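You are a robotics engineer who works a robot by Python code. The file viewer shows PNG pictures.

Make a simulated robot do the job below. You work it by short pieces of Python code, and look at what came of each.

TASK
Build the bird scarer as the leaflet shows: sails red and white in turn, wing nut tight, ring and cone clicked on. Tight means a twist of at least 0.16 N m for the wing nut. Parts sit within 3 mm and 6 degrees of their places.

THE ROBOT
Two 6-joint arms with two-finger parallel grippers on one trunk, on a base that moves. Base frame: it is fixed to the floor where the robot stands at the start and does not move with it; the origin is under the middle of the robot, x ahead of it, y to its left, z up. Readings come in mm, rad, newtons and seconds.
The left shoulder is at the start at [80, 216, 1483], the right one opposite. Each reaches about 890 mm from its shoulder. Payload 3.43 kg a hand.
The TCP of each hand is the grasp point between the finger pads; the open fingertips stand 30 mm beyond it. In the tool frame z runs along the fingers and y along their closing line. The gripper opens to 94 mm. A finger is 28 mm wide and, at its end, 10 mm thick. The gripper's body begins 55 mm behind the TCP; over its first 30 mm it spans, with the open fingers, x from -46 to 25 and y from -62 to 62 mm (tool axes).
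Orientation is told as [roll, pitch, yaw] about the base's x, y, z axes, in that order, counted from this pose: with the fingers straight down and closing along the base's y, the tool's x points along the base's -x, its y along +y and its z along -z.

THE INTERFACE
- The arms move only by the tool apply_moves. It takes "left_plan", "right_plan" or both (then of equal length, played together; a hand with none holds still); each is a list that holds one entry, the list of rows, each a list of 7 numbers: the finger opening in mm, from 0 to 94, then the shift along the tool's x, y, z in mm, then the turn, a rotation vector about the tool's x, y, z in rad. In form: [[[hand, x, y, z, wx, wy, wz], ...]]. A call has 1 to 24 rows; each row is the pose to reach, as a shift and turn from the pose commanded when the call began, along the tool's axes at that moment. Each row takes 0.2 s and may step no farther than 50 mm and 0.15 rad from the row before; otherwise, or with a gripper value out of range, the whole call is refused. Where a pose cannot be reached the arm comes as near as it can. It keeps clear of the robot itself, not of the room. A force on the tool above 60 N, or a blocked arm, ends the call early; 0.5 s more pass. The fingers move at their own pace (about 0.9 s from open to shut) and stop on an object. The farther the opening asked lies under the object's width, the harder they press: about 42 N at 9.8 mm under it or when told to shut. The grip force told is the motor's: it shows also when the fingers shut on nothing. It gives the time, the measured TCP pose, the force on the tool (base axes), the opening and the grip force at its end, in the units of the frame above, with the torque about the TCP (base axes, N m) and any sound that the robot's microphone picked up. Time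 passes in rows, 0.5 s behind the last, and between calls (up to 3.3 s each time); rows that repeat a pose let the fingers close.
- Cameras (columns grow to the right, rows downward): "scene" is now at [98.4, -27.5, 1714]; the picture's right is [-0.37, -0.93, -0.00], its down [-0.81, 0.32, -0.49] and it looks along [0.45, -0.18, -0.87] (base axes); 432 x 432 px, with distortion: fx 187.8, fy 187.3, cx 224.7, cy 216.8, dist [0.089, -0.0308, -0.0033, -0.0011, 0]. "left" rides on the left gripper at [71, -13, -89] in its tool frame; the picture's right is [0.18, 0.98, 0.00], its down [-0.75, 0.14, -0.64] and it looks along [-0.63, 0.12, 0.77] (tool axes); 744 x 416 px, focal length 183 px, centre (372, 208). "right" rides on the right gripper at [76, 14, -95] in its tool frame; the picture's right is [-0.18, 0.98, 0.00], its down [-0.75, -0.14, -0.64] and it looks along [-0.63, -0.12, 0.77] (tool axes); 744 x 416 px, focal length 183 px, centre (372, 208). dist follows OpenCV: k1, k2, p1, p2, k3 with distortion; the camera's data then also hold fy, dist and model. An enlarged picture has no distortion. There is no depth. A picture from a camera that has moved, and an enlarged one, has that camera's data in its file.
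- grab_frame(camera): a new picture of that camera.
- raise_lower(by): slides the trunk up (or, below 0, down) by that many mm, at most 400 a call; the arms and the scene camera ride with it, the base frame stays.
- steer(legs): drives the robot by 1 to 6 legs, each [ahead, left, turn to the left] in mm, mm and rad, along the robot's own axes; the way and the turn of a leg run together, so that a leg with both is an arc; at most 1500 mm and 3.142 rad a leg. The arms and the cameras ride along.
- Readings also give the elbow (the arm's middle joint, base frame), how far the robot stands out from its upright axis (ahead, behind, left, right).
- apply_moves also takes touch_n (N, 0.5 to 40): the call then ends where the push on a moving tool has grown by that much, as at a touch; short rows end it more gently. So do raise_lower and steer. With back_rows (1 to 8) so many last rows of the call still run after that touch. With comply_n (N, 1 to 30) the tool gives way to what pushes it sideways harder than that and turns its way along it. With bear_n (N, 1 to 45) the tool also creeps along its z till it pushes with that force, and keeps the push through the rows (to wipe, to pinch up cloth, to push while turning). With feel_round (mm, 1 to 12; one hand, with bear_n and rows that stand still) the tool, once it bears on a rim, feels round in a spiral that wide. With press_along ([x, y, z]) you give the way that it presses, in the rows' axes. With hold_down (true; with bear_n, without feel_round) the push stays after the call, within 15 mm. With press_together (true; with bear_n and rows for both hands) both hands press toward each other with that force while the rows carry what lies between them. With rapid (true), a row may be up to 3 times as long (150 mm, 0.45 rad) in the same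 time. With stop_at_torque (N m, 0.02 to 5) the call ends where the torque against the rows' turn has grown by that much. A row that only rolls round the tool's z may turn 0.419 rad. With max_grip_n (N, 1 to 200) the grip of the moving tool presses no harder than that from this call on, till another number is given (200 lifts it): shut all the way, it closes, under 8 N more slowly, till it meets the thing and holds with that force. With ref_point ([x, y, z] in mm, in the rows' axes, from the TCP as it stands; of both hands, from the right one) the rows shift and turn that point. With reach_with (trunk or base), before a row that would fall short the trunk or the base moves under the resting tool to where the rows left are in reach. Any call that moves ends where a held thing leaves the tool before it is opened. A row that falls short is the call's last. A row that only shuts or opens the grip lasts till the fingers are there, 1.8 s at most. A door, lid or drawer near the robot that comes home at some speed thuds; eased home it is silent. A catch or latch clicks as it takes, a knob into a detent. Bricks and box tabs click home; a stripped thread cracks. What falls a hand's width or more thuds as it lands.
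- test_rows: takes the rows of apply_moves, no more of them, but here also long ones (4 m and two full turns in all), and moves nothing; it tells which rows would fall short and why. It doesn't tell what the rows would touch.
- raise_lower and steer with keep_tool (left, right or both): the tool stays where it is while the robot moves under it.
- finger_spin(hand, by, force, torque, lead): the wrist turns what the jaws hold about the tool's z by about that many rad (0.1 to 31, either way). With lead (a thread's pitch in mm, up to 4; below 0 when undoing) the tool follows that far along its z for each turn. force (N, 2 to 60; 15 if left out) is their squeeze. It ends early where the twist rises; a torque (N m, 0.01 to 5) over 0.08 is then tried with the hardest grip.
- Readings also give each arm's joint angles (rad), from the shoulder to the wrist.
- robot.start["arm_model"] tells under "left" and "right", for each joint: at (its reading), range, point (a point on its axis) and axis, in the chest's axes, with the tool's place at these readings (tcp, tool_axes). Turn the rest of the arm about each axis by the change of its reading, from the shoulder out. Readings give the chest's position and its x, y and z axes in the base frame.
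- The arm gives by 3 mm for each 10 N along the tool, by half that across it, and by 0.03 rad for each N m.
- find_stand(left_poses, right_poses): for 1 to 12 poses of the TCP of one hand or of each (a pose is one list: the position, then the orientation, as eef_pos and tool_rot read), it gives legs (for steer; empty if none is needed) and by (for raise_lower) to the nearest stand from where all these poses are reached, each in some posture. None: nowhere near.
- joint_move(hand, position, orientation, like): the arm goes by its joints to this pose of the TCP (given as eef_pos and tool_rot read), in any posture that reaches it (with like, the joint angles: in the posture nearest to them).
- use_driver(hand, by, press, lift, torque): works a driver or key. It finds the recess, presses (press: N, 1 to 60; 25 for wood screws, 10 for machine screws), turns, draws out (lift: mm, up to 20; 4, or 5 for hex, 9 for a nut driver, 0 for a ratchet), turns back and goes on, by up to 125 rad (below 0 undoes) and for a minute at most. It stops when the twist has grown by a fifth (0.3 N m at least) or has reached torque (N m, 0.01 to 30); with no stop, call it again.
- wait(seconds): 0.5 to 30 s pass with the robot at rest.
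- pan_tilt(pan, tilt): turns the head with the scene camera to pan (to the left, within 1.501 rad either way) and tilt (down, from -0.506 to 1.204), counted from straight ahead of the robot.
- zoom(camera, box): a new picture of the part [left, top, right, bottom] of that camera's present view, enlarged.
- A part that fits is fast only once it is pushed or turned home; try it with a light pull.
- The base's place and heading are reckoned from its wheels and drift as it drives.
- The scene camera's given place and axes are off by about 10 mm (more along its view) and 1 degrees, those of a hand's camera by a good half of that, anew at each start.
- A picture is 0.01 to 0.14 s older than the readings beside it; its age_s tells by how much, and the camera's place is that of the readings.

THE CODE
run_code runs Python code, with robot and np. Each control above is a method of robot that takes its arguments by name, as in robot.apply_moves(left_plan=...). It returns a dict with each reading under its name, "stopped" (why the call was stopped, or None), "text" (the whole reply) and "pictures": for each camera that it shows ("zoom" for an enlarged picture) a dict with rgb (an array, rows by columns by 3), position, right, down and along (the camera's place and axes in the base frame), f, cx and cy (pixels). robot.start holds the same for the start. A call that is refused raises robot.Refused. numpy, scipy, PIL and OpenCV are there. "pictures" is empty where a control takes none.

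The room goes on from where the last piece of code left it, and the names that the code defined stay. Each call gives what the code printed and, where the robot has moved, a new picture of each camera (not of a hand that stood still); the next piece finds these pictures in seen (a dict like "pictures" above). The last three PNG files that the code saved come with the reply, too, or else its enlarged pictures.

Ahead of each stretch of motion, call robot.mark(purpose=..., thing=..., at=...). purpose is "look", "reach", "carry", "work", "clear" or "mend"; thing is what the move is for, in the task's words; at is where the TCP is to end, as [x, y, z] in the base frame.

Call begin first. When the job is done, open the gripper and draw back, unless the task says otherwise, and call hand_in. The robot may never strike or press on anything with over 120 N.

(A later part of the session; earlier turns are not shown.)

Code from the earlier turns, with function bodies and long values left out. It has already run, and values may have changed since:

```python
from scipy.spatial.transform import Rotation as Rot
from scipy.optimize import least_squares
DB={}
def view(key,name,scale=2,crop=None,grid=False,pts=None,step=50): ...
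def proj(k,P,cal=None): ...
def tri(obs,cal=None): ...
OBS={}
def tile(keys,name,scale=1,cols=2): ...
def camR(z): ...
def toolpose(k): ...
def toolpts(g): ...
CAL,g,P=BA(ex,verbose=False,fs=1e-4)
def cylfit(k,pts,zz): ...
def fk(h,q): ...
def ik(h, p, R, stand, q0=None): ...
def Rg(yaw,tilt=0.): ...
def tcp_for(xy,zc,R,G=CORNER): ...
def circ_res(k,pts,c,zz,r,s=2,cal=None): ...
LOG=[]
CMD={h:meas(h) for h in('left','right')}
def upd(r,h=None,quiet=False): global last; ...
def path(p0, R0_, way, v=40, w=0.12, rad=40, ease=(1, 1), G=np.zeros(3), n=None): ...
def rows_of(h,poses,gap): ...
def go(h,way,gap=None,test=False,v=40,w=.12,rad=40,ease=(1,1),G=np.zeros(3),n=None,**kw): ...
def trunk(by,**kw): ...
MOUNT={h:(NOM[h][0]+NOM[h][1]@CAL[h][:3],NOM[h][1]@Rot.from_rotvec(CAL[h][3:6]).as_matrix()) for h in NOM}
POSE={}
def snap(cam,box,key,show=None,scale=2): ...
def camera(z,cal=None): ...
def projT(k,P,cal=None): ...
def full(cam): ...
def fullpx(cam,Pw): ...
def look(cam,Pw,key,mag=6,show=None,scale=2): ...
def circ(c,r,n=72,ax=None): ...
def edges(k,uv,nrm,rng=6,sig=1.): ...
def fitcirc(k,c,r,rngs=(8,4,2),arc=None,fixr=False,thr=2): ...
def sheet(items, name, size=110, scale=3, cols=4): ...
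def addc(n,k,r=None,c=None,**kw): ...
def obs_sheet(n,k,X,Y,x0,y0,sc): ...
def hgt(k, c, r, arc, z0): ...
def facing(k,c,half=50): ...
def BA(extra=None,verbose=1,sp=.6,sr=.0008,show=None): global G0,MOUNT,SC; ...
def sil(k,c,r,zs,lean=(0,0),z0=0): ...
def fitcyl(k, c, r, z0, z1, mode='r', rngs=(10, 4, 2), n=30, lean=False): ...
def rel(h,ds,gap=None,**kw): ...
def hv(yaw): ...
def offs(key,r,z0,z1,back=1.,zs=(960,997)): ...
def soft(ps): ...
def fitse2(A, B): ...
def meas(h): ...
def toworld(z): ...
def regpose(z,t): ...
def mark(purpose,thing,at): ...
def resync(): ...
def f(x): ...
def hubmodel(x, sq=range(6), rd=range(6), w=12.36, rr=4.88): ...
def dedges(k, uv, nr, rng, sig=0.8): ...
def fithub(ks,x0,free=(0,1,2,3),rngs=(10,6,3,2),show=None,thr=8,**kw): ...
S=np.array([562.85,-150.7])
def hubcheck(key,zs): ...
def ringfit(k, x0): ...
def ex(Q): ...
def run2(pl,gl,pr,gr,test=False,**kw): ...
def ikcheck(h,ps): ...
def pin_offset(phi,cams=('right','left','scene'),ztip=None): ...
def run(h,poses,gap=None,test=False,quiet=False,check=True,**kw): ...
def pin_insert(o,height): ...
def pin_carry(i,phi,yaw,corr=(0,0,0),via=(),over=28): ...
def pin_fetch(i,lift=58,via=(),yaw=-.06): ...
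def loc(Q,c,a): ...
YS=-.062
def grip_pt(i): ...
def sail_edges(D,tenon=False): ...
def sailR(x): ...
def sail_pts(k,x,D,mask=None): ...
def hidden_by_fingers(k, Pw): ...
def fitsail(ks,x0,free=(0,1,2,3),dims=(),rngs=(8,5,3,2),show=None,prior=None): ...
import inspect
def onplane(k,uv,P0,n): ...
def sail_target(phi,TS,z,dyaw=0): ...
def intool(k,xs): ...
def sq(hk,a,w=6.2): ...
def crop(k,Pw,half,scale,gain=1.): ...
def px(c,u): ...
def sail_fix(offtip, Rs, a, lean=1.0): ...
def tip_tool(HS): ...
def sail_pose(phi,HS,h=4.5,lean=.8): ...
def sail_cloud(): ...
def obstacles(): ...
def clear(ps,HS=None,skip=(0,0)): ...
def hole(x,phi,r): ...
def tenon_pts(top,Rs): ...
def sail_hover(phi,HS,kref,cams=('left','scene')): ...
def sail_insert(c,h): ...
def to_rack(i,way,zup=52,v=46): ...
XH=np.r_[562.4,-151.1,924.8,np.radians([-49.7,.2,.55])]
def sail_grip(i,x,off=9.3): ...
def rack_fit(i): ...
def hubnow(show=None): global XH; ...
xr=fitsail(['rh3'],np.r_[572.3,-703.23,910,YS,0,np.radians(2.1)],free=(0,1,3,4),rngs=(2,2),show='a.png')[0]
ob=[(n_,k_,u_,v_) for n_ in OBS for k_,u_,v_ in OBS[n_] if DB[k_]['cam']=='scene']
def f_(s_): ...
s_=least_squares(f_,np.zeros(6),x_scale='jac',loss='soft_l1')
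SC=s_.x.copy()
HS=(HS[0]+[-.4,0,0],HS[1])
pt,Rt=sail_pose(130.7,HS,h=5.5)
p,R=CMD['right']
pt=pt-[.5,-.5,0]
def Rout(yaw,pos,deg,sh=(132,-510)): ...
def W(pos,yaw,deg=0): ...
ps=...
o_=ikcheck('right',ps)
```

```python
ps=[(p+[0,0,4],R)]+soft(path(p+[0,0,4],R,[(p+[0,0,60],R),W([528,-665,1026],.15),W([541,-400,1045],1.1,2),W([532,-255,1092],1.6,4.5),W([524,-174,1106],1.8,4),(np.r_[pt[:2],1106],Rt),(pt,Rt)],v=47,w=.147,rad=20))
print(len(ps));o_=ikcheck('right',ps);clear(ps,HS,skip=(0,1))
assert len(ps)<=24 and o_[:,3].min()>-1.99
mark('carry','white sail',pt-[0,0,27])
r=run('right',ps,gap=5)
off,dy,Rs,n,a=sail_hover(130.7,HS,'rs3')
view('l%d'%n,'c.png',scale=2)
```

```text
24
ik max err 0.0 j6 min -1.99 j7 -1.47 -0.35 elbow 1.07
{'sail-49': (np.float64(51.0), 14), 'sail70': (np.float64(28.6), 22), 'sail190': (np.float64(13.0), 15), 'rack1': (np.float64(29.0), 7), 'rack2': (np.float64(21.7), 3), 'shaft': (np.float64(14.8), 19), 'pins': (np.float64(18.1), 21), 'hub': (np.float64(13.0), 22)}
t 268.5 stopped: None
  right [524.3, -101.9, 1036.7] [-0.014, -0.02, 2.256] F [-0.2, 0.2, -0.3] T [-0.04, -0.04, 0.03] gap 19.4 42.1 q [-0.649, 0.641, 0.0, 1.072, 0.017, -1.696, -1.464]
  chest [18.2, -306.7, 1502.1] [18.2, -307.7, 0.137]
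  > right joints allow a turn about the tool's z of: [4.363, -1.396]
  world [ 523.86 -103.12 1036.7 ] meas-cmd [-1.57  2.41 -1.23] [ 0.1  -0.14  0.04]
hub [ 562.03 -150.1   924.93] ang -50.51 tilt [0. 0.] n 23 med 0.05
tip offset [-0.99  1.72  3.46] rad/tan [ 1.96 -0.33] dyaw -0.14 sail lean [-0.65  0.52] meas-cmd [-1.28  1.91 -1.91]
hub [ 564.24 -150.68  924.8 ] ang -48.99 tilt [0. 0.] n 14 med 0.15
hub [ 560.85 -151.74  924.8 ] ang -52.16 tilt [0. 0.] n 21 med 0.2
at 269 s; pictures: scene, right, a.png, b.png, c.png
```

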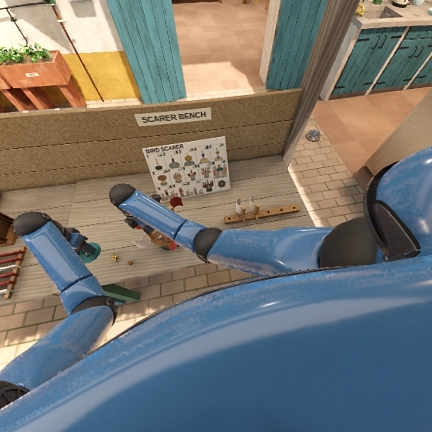

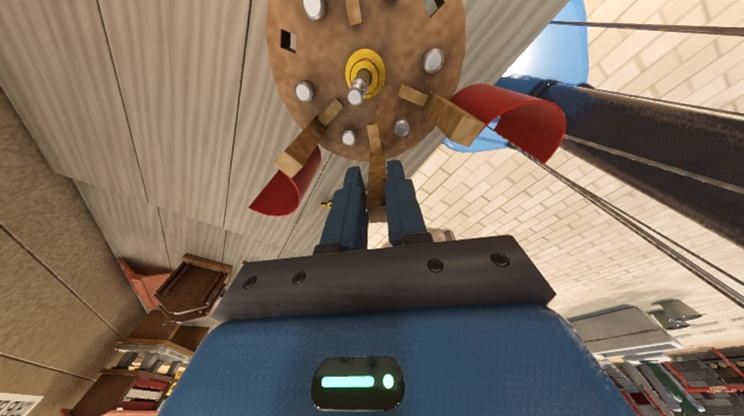

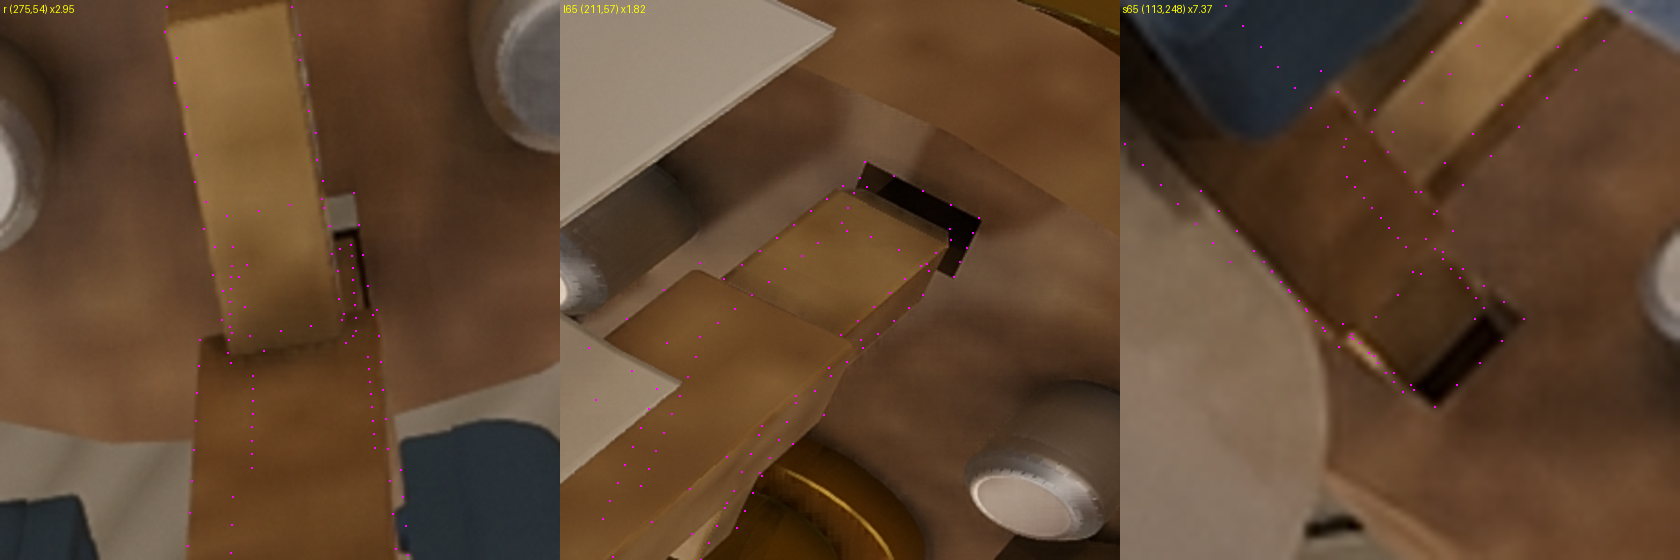

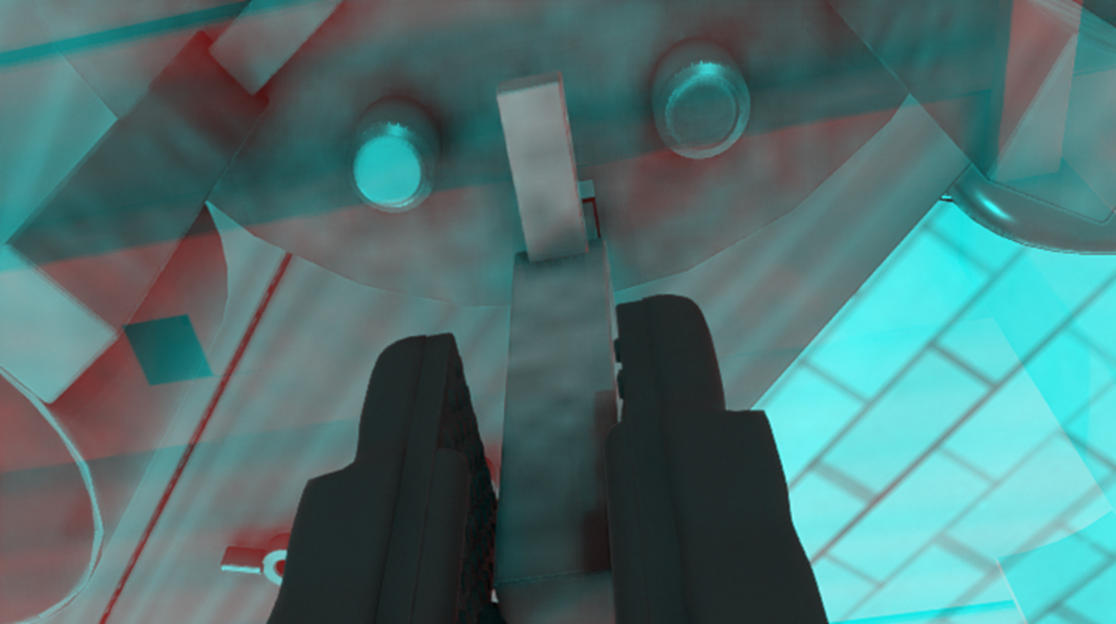

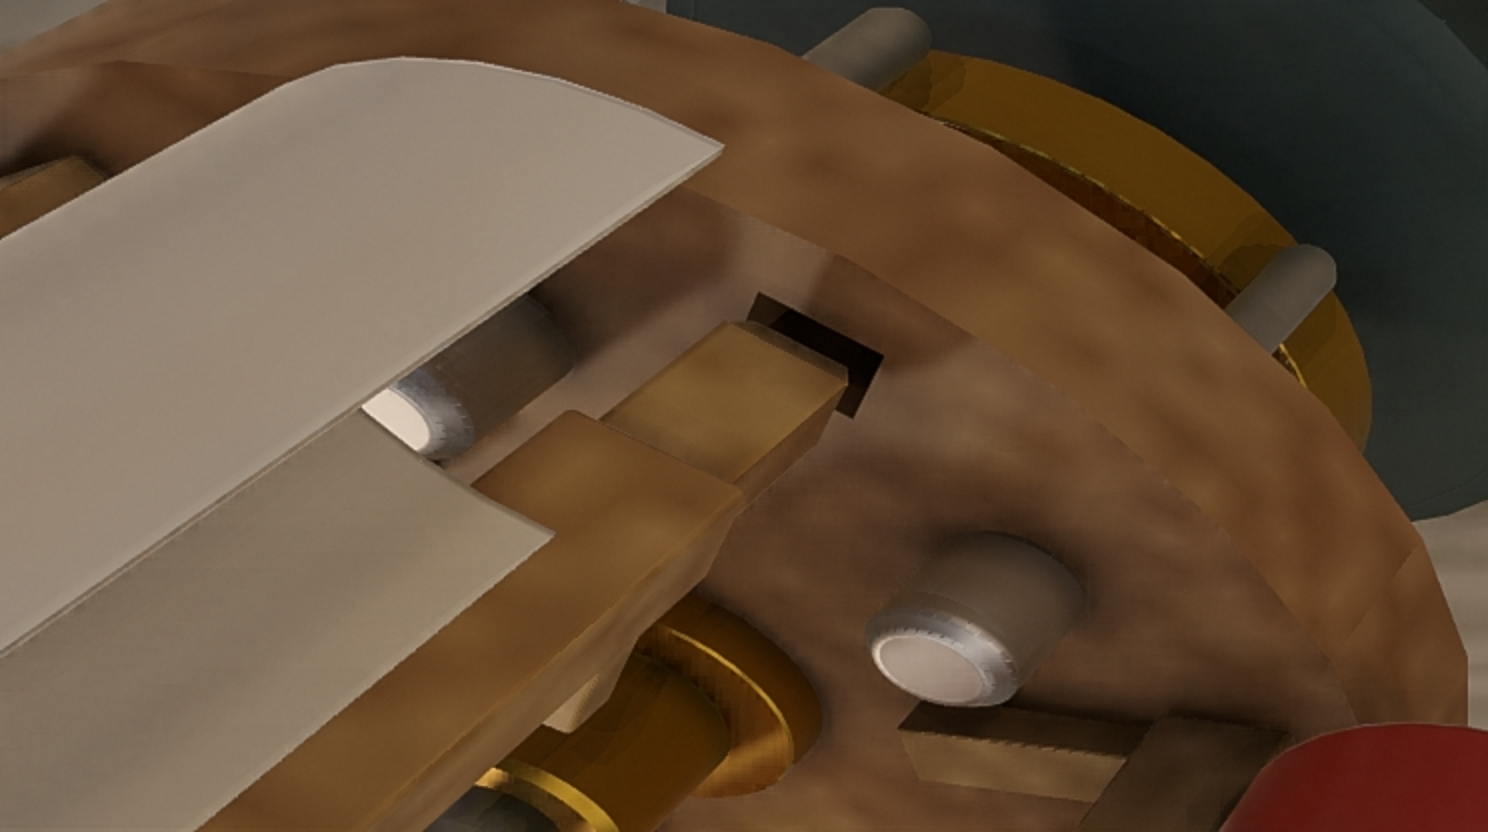

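```python
r=sail_insert([.6,-1.2],4.6)
```

```text
t 269.9 stopped: stopped in row 5 (right hand): the force on the tool changed by as much as was asked; the commanded pose now lies on the row's line, as far along as the tool got
  right [525.8, -105.5, 1031.3] [-0.014, -0.02, 2.254] F [-0.1, 0.5, -0.6] T [-0.02, -0.01, -0.01] gap 19.4 42.5 q [-0.644, 0.635, 0.0, 1.066, 0.017, -1.688, -1.468]
  chest [18.4, -307.0, 1502.1] [18.2, -307.7, 0.137]
  > right joints allow a turn about the tool's z of: [4.363, -1.396]
  > stopped in row 5 (right hand): the force on the tool changed by as much as was asked; the commanded pose now lies on the row's line, as far along as the tool got
  world [ 525.37 -106.72 1031.3 ] meas-cmd [-0.66  0.01 -0.  ] [ 0.1  -0.14 -0.08]
at 270 s; pictures: scene, right, a.png, b.png
```

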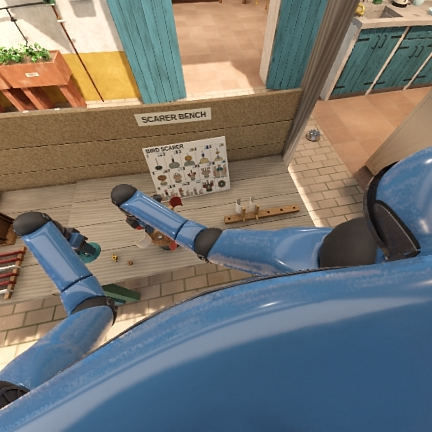

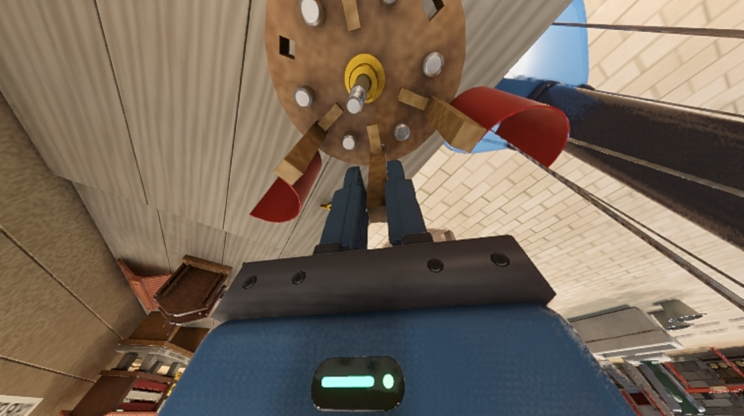

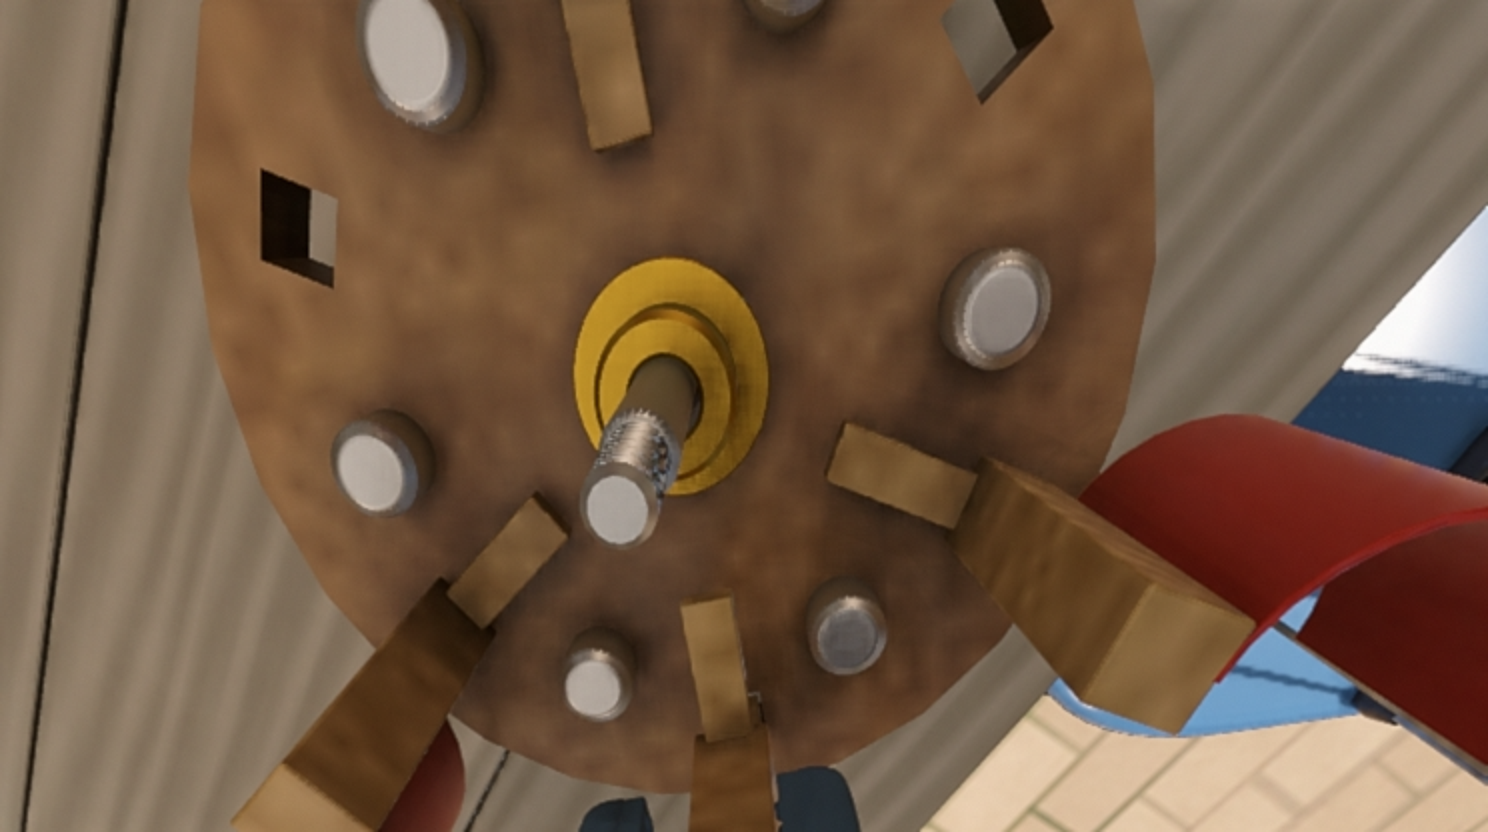

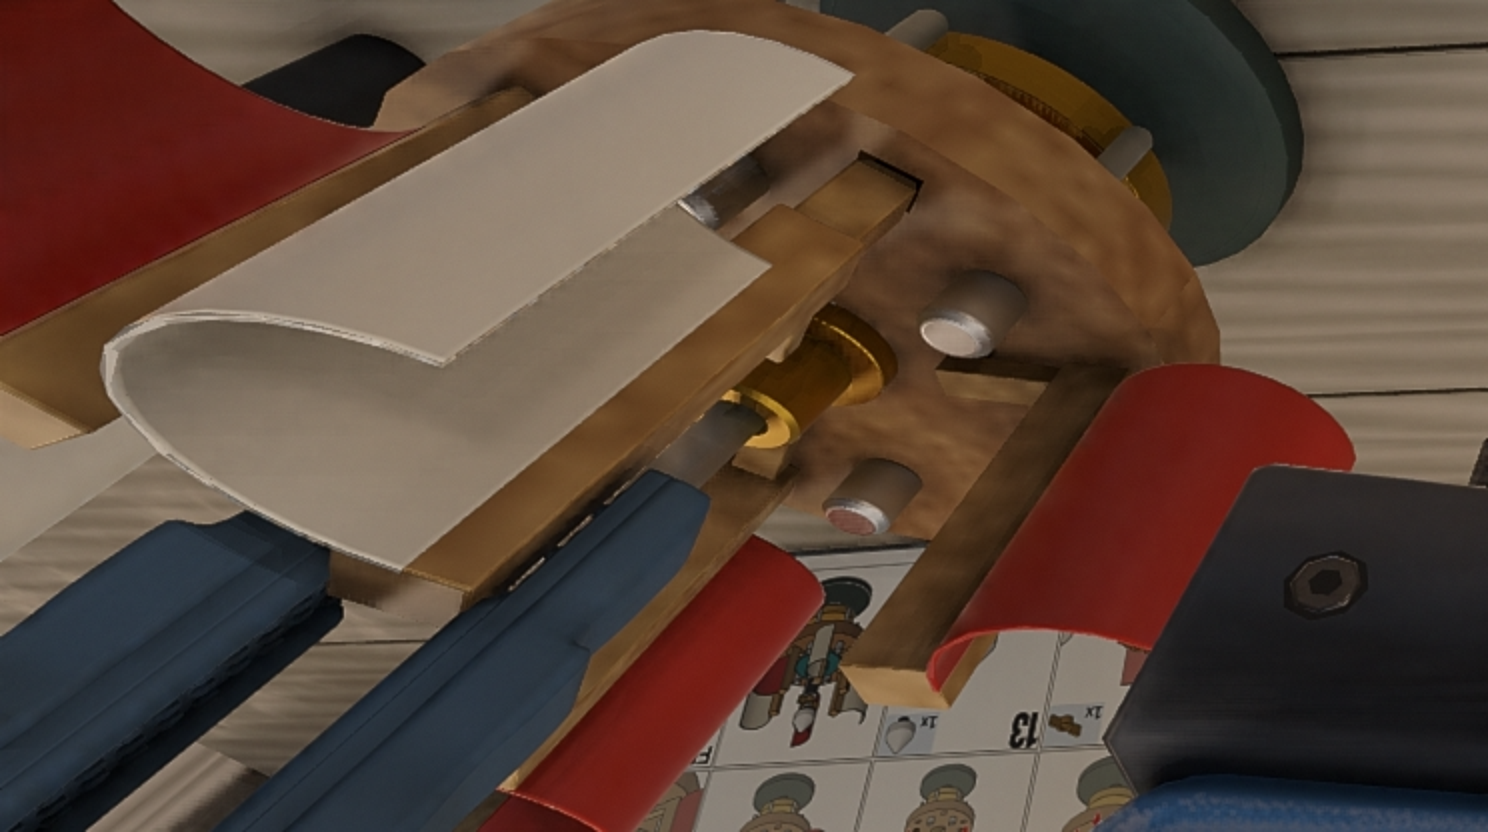

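```python
off,dy,Rs,n,a=sail_hover(130.7,HS,'rs3')
view('l%d'%n,'c.png',scale=2)
```

```text
hub [ 562.57 -151.14  924.43] ang -49.76 tilt [0. 0.] n 22 med 0.05
tip offset [ 0.85 -0.51 -0.5 ] rad/tan [-0.94 -0.32] dyaw -1.0 sail lean [-0.65  0.52] meas-cmd [-0.2  -0.75  0.27]
hub [ 561.98 -151.62  924.8 ] ang -50.22 tilt [0. 0.] n 13 med 0.12
hub [ 558.9  -152.81  924.8 ] ang -53.02 tilt [0. 0.] n 16 med 0.28
at 270 s; pictures: a.png, b.png, c.png
```

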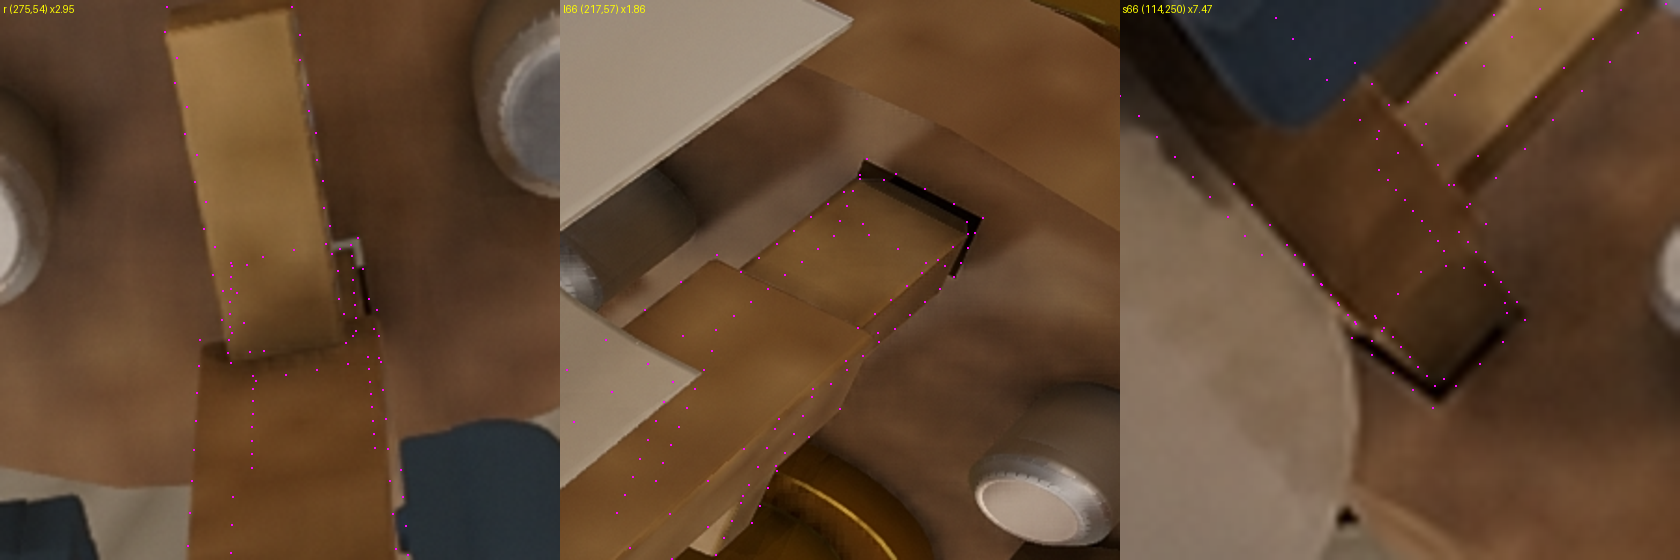

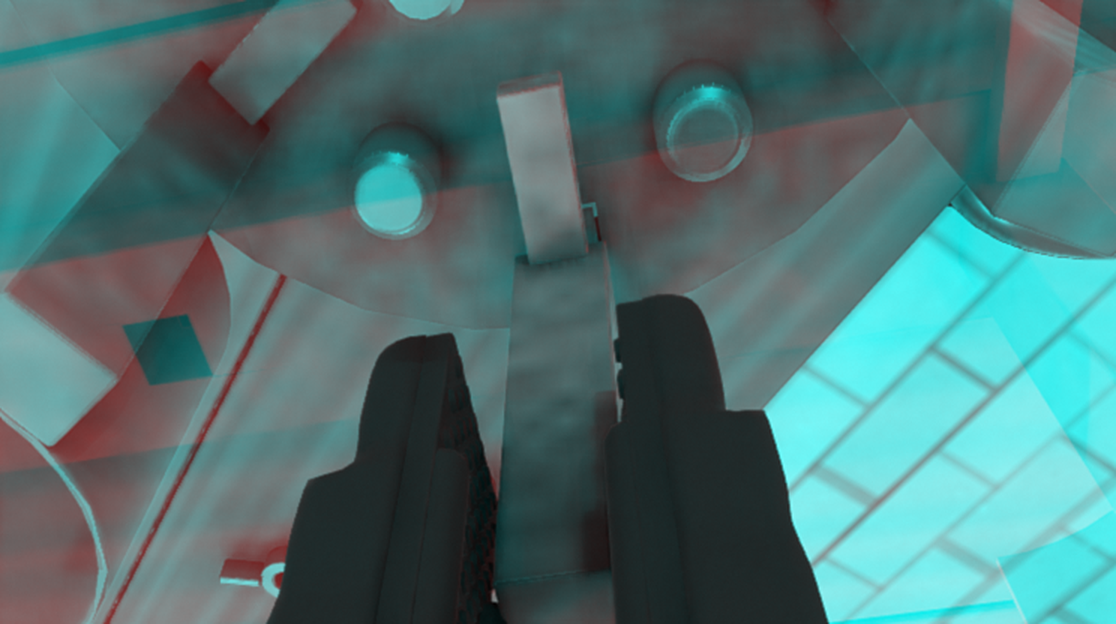

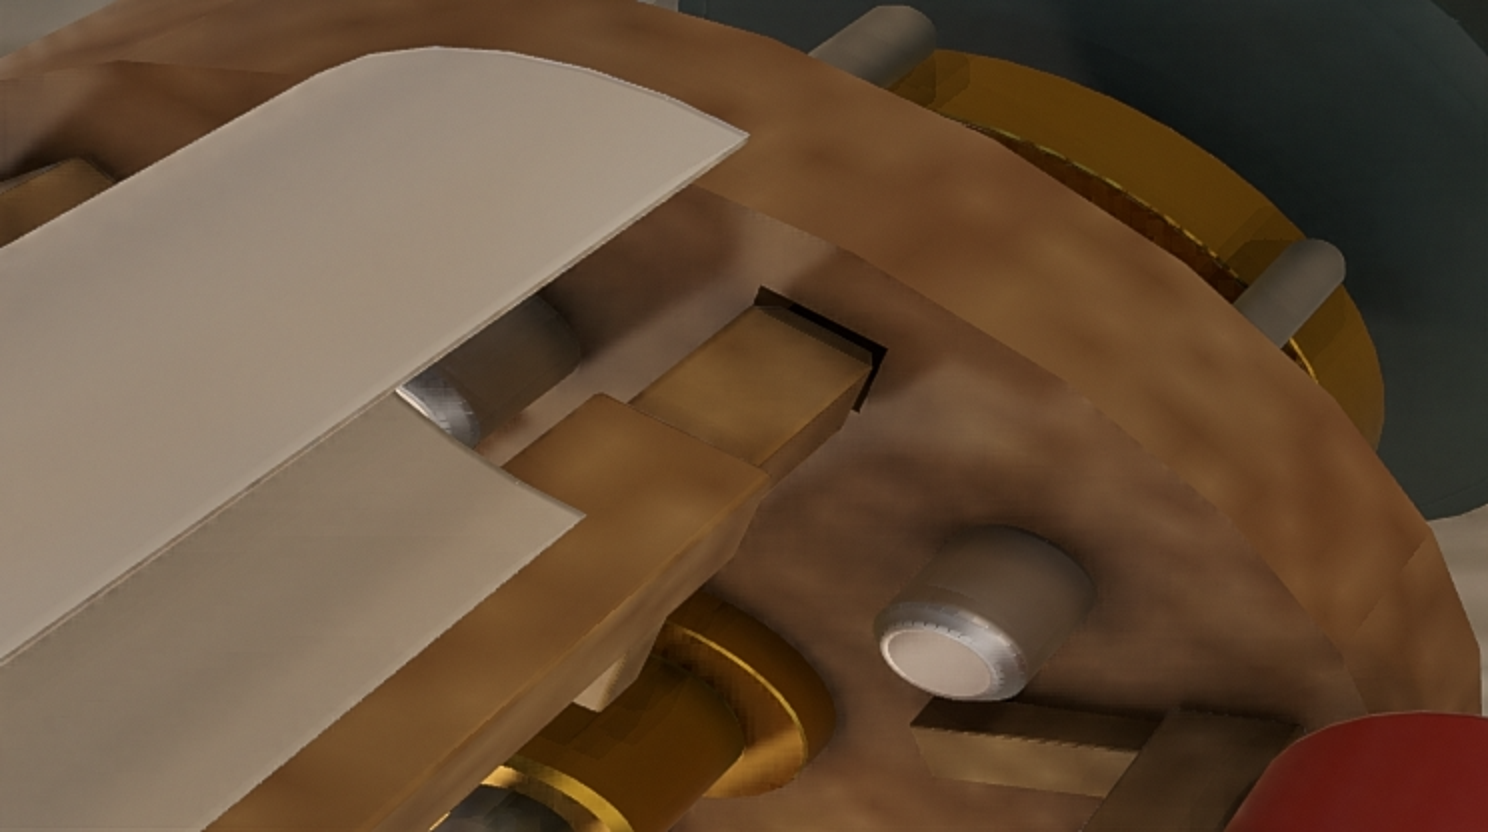

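```python
c=np.r_[-.45,.4,0]
r=rel('right',[c+[0,0,-z] for z in (.5,2.5,6,10,14,18,20.5,22)],gap=5,touch_n=7)
snap('right',[225,0,535,173],'tmp','a.png');look('left',np.r_[S,950],'tmp2',mag=3,show='b.png')
```

```text
t 271.8 stopped: None
  right [526.5, -104.9, 1010.0] [-0.014, -0.017, 2.254] F [-0.4, -0.4, 0.2] T [-0.08, -0.06, 0.01] gap 19.4 41.3 q [-0.648, 0.639, 0.0, 0.993, 0.016, -1.618, -1.466]
  chest [18.4, -307.1, 1502.1] [18.2, -307.7, 0.137]
  > right joints allow a turn about the tool's z of: [4.363, -1.396]
  world [ 526.07 -106.12 1010.  ] meas-cmd [0.49 0.21 0.7 ] [-0.03 -0.25 -0.08]
at 272 s; pictures: scene, right, a.png, b.png
```

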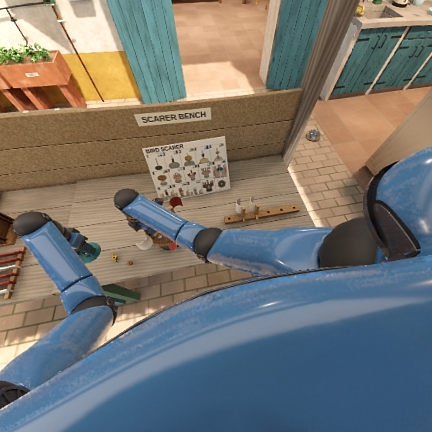

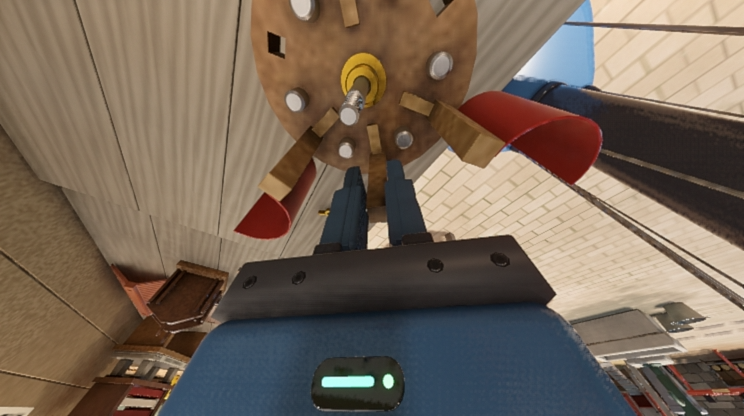

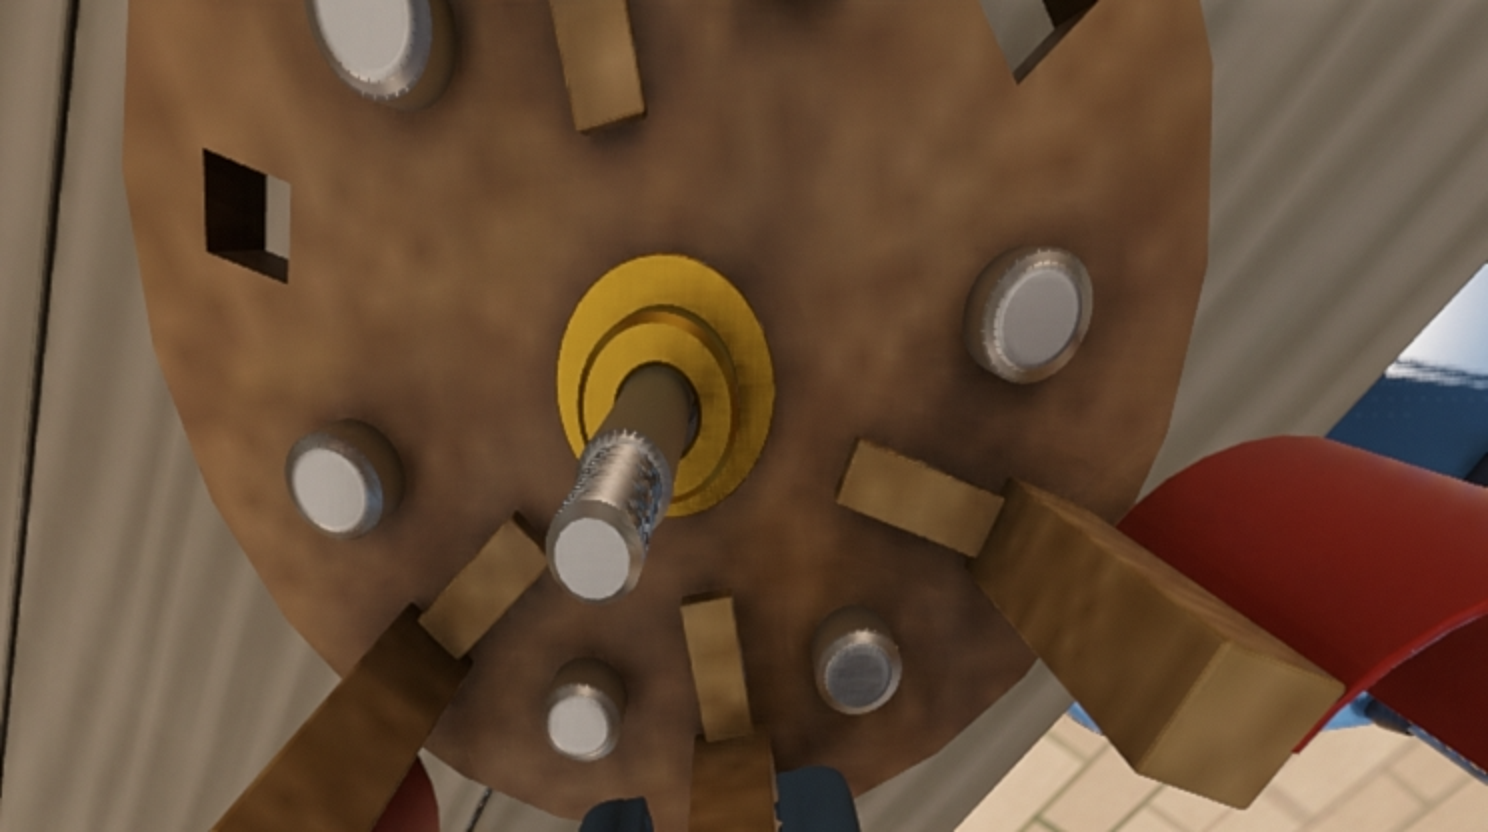

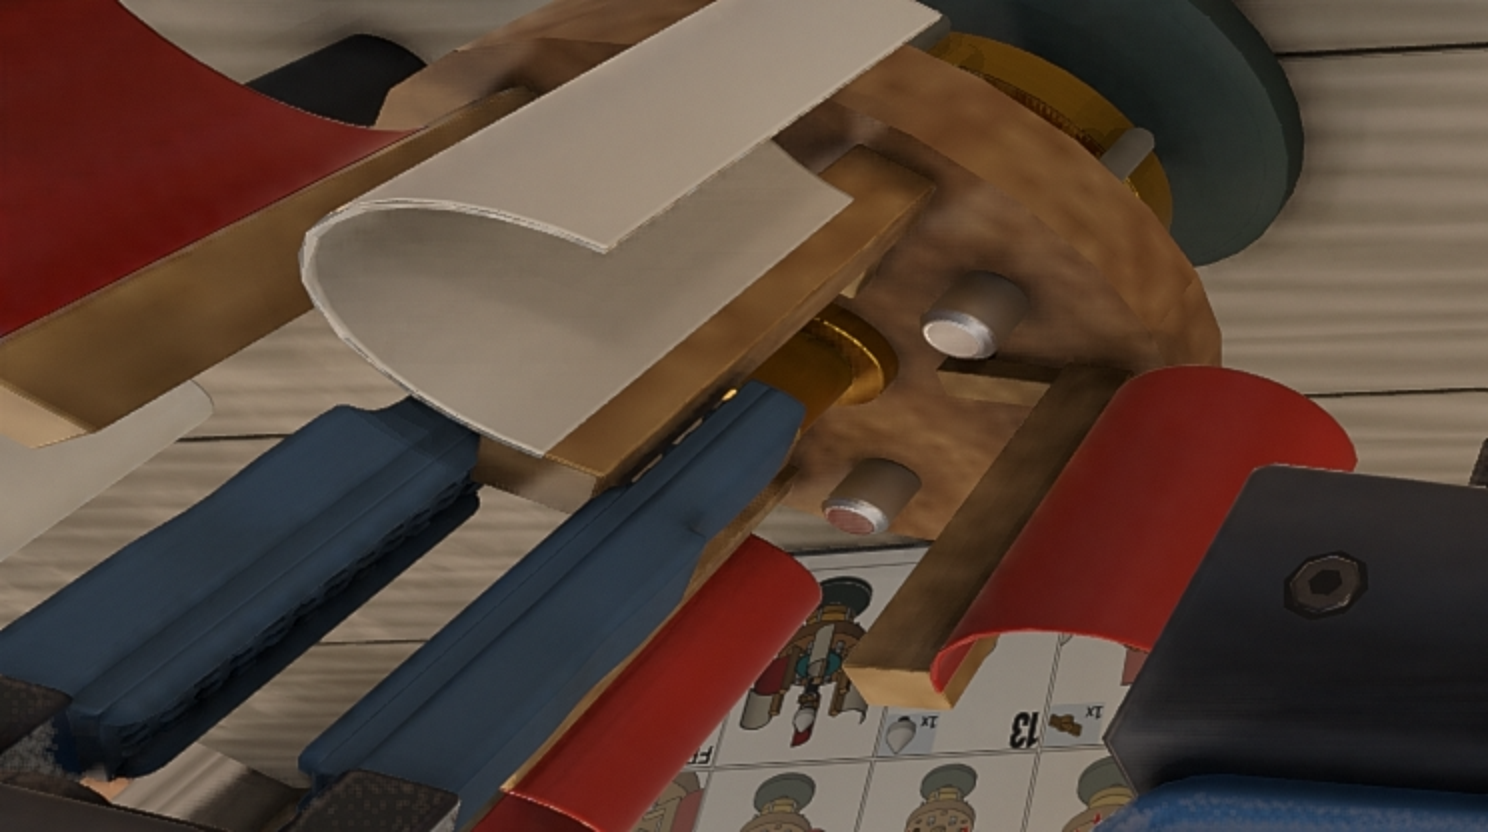

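```python
placed=[-49.3,70.7,190.7,130.7]
ps=to_rack(2,[(np.array([545,-230,1068.]),Rg(1.6))],zup=62,v=45)
assert len(ps)<=24
mark('reach','white sail',ps[-1][0]-[0,0,44])
r=run('right',ps,gap=34)
xr=rack_fit(2)
hubnow('b.png')
```

```text
23
ik max err 0.0 j6 min -1.95 j7 -1.47 -0.18 elbow 0.98
{'sail-49': (np.float64(42.2), 7), 'sail70': (np.float64(36.7), 3), 'sail190': (np.float64(30.7), 5), 'sail130': (np.float64(20.8), 3), 'rack1': (np.float64(48.4), 22), 'rack2': (np.float64(14.2), 22), 'shaft': (np.float64(10.9), 4), 'pins': (np.float64(88.0), 3), 'hub': (np.float64(105.9), 3)}
t 277.2 stopped: None
  right [566.7, -626.0, 959.1] [-0.001, -0.003, -0.066] F [-1.4, 0.3, 0.2] T [-0.01, 0.02, 0.0] gap 33.6 0.1 q [0.4, 0.278, 0.0, 1.405, 0.0, -1.681, -0.195]
  chest [18.1, -307.1, 1502.1] [18.1, -307.7, 0.137]
  > right joints allow a turn about the tool's z of: [3.142, -2.793]
  world [ 567.91 -627.09  959.1 ] meas-cmd [1.09 0.7  5.1 ] [-0.07 -0.17 -0.05]
[(55, array([ 577.  , -629.12])), (50, array([ 578.26, -629.2 ])), (58, array([ 577.01, -629.12])), (58, array([ 577.01, -629.12])), (58, array([ 578.43, -629.22]))]
sail top [ 577.43 -629.09  910.  ] foot [ 573.83 -629.18  825.08] yaw -3.41 tilt [-0.06  2.43] n 62 med 0.18 {}
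hub [ 562.08 -150.55  924.8 ] ang -50.19 tilt [0. 0.] n 50 med 0.16
at 277 s; pictures: scene, right, a.png, b.png
```

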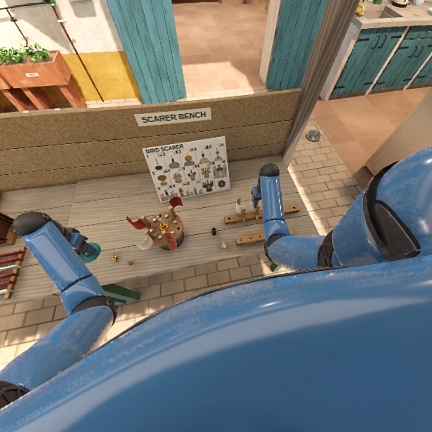

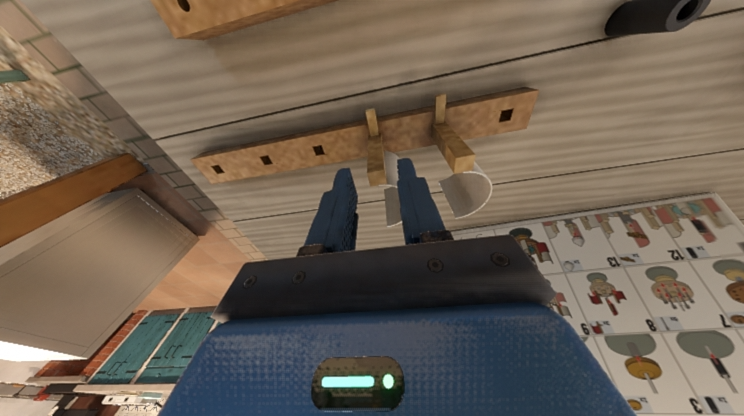

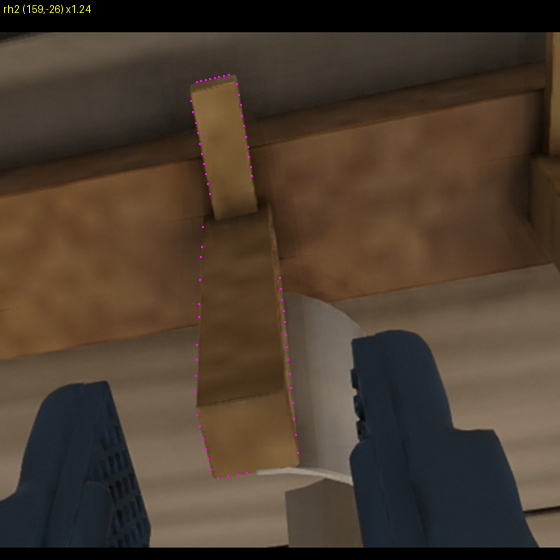

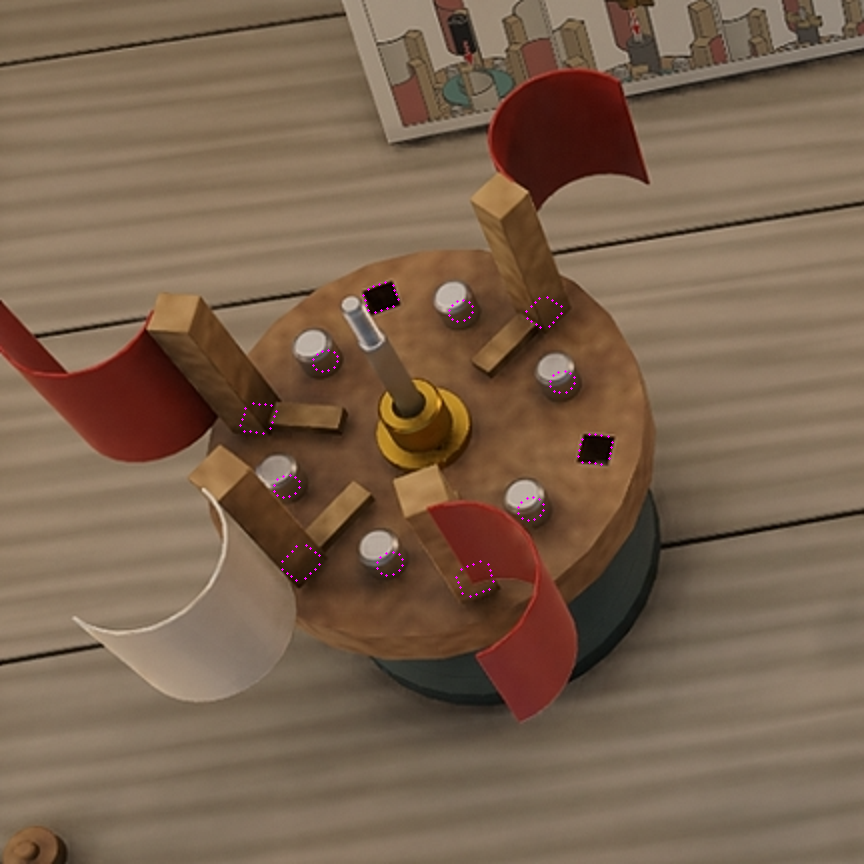

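```python
z=full('right'); print(POSE[z['pid']][0],CMD['right'][0],z.get('age_s')); print(LOG[-1]['text'])
```

```text
[ 567.45 -627.64  958.22] [ 566.82 -627.79  954.  ] 0.036
time_s: 277.2
left_eef_pos: [491.4, 133.0, 1023.8]
left_tool_rot: [-0.001, -0.001, -0.299]
left_wrist_force: [-0.7, 0.1, -0.8]
left_ft_torque: [0.0, -0.02, -0.02]
left_finger_gap: 40.1
left_gripper_force: 41.5
left_joint angles: [0.332, 0.353, 0.0, 1.503, 0.002, -1.855, -0.77]
left_elbow: [209.3, -9.1, 1173.8]
right_eef_pos: [566.7, -626.0, 959.1]
right_tool_rot: [-0.001, -0.003, -0.066]
right_wrist_force: [-1.4, 0.3, 0.2]
right_ft_torque: [-0.01, 0.02, 0.0]
right_finger_gap: 33.6
right_gripper_force: 0.1
right_joint angles: [0.4, 0.278, 0.0, 1.405, 0.0, -1.681, -0.195]
right_elbow: [256.5, -544.7, 1163.7]
right joints allow a turn about the tool's z of: [3.142, -2.793]
trunk travel left (down, up): [-833.0, 7.0]
robot x, y, heading: [18.1, -307.7, 0.137]
stands out: [578.0, 375.0, 424.0, 445.0]
chest position: [18.1, -307.1, 1502.1]
chest axes: [[0.9904, 0.1382, -0.0002], [-0.1382, 0.9904, 0.0], [0.0002, 0.0001, 1.0]]
head pan, tilt: [-0.38, 1.059]
at 277 s; pictures: none, as the robot has not moved
```

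```python
CMD['right']=(CMD['right'][0]+[.4,.2,3.8],CMD['right'][1])
xr=fitsail(['rh2'],np.r_[577.1,-629.1,910,YS,0,np.radians(2.15)],free=(0,1,3,4),rngs=(2,2))[0]
xx,HS=sail_grip(2,xr,off=8.9)
inrack=[1]
HS=(HS[0]+[-.2,0,0],HS[1])
pt,Rt=sail_pose(10.7,HS,h=5.5);p,R=CMD['right'];print(pt)
ps=[(p+[0,0,4],R)]+soft(path(p+[0,0,4],R,[(p+[0,0,122],R),W([600,-420,1060],0,1),W([618,-280,1128],.1,3),W([620,-180,1130],.17,1),(np.r_[pt[:2],1130],Rt),(pt,Rt)],v=47,w=.147,rad=25))
print(len(ps));o_=ikcheck('right',ps);clear(ps,HS,skip=(0,1));print(o_[:,3].round(2))
for q in ps: print(q[0].round(0),end=' ')
```

```text
sail top [ 577.08 -629.08  910.  ] foot [ 573.89 -629.17  825.06] yaw -3.36 tilt [-0.06  2.15] n 60 med 0.18 {}
err [ 0.23 -0.05  0.42]
t 279.4 stopped: None
  right [567.3, -628.1, 907.5] [-0.001, -0.001, -0.066] F [-0.8, 0.0, 0.3] T [0.0, 0.01, 0.0] gap 18.8 41.9 q [0.401, 0.29, 0.0, 1.232, 0.0, -1.522, -0.197]
  chest [18.3, -307.1, 1502.1] [18.2, -307.7, 0.137]
  > right joints allow a turn about the tool's z of: [3.142, -2.793]
  world [ 568.52 -629.19  907.5 ] meas-cmd [ 0.48 -0.66 -2.71] [-0.06 -0.05 -0.25]
sail top [ 577.56 -629.36  910.  ] foot [ 574.37 -630.34  825.07] yaw -3.58 tilt [-0.66  2.15] n 38 med 0.16 {}
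top [-10.5    0.28  -2.49] tip [ -6.46  -1.1  104.42]
[ 620.44 -141.31 1034.54]
20
ik max err 0.0 j6 min -1.99 j7 -0.2 0.47 elbow 0.68
{'sail-49': (np.float64(16.1), 14), 'sail70': (np.float64(28.4), 18), 'sail190': (np.float64(65.5), 18), 'sail130': (np.float64(53.4), 18), 'rack1': (np.float64(25.5), 5), 'shaft': (np.float64(20.5), 18), 'pins': (np.float64(17.8), 17), 'hub': (np.float64(13.5), 18)}
[-1.54 -1.59 -1.69 -1.83 -1.92 -1.93 -1.94 -1.94 -1.94 -1.96 -1.98 -1.99 -1.98 -1.94 -1.88 -1.77 -1.64 -1.54 -1.51 -1.5 ]
[ 568. -629.  914.] [ 568. -629.  930.] [ 568. -629.  961.] [ 568. -629. 1005.] [ 572. -604. 1035.] [ 578. -561. 1041.] [ 585. -517. 1047.] [ 592. -474. 1053.] [ 598. -430. 1059.] [ 604. -389. 1075.] [ 609. -350. 1094.] [ 614. -310. 1113.] [ 618. -269. 1127.] [ 619. -225. 1129.] [ 620. -180. 1130.] [ 620. -143. 1116.] [ 620. -141. 1072.] [ 620. -141. 1046.] [ 620. -141. 1037.] [ 620. -141. 1035.]
at 279 s; pictures: scene, right, a.png, b.png
```

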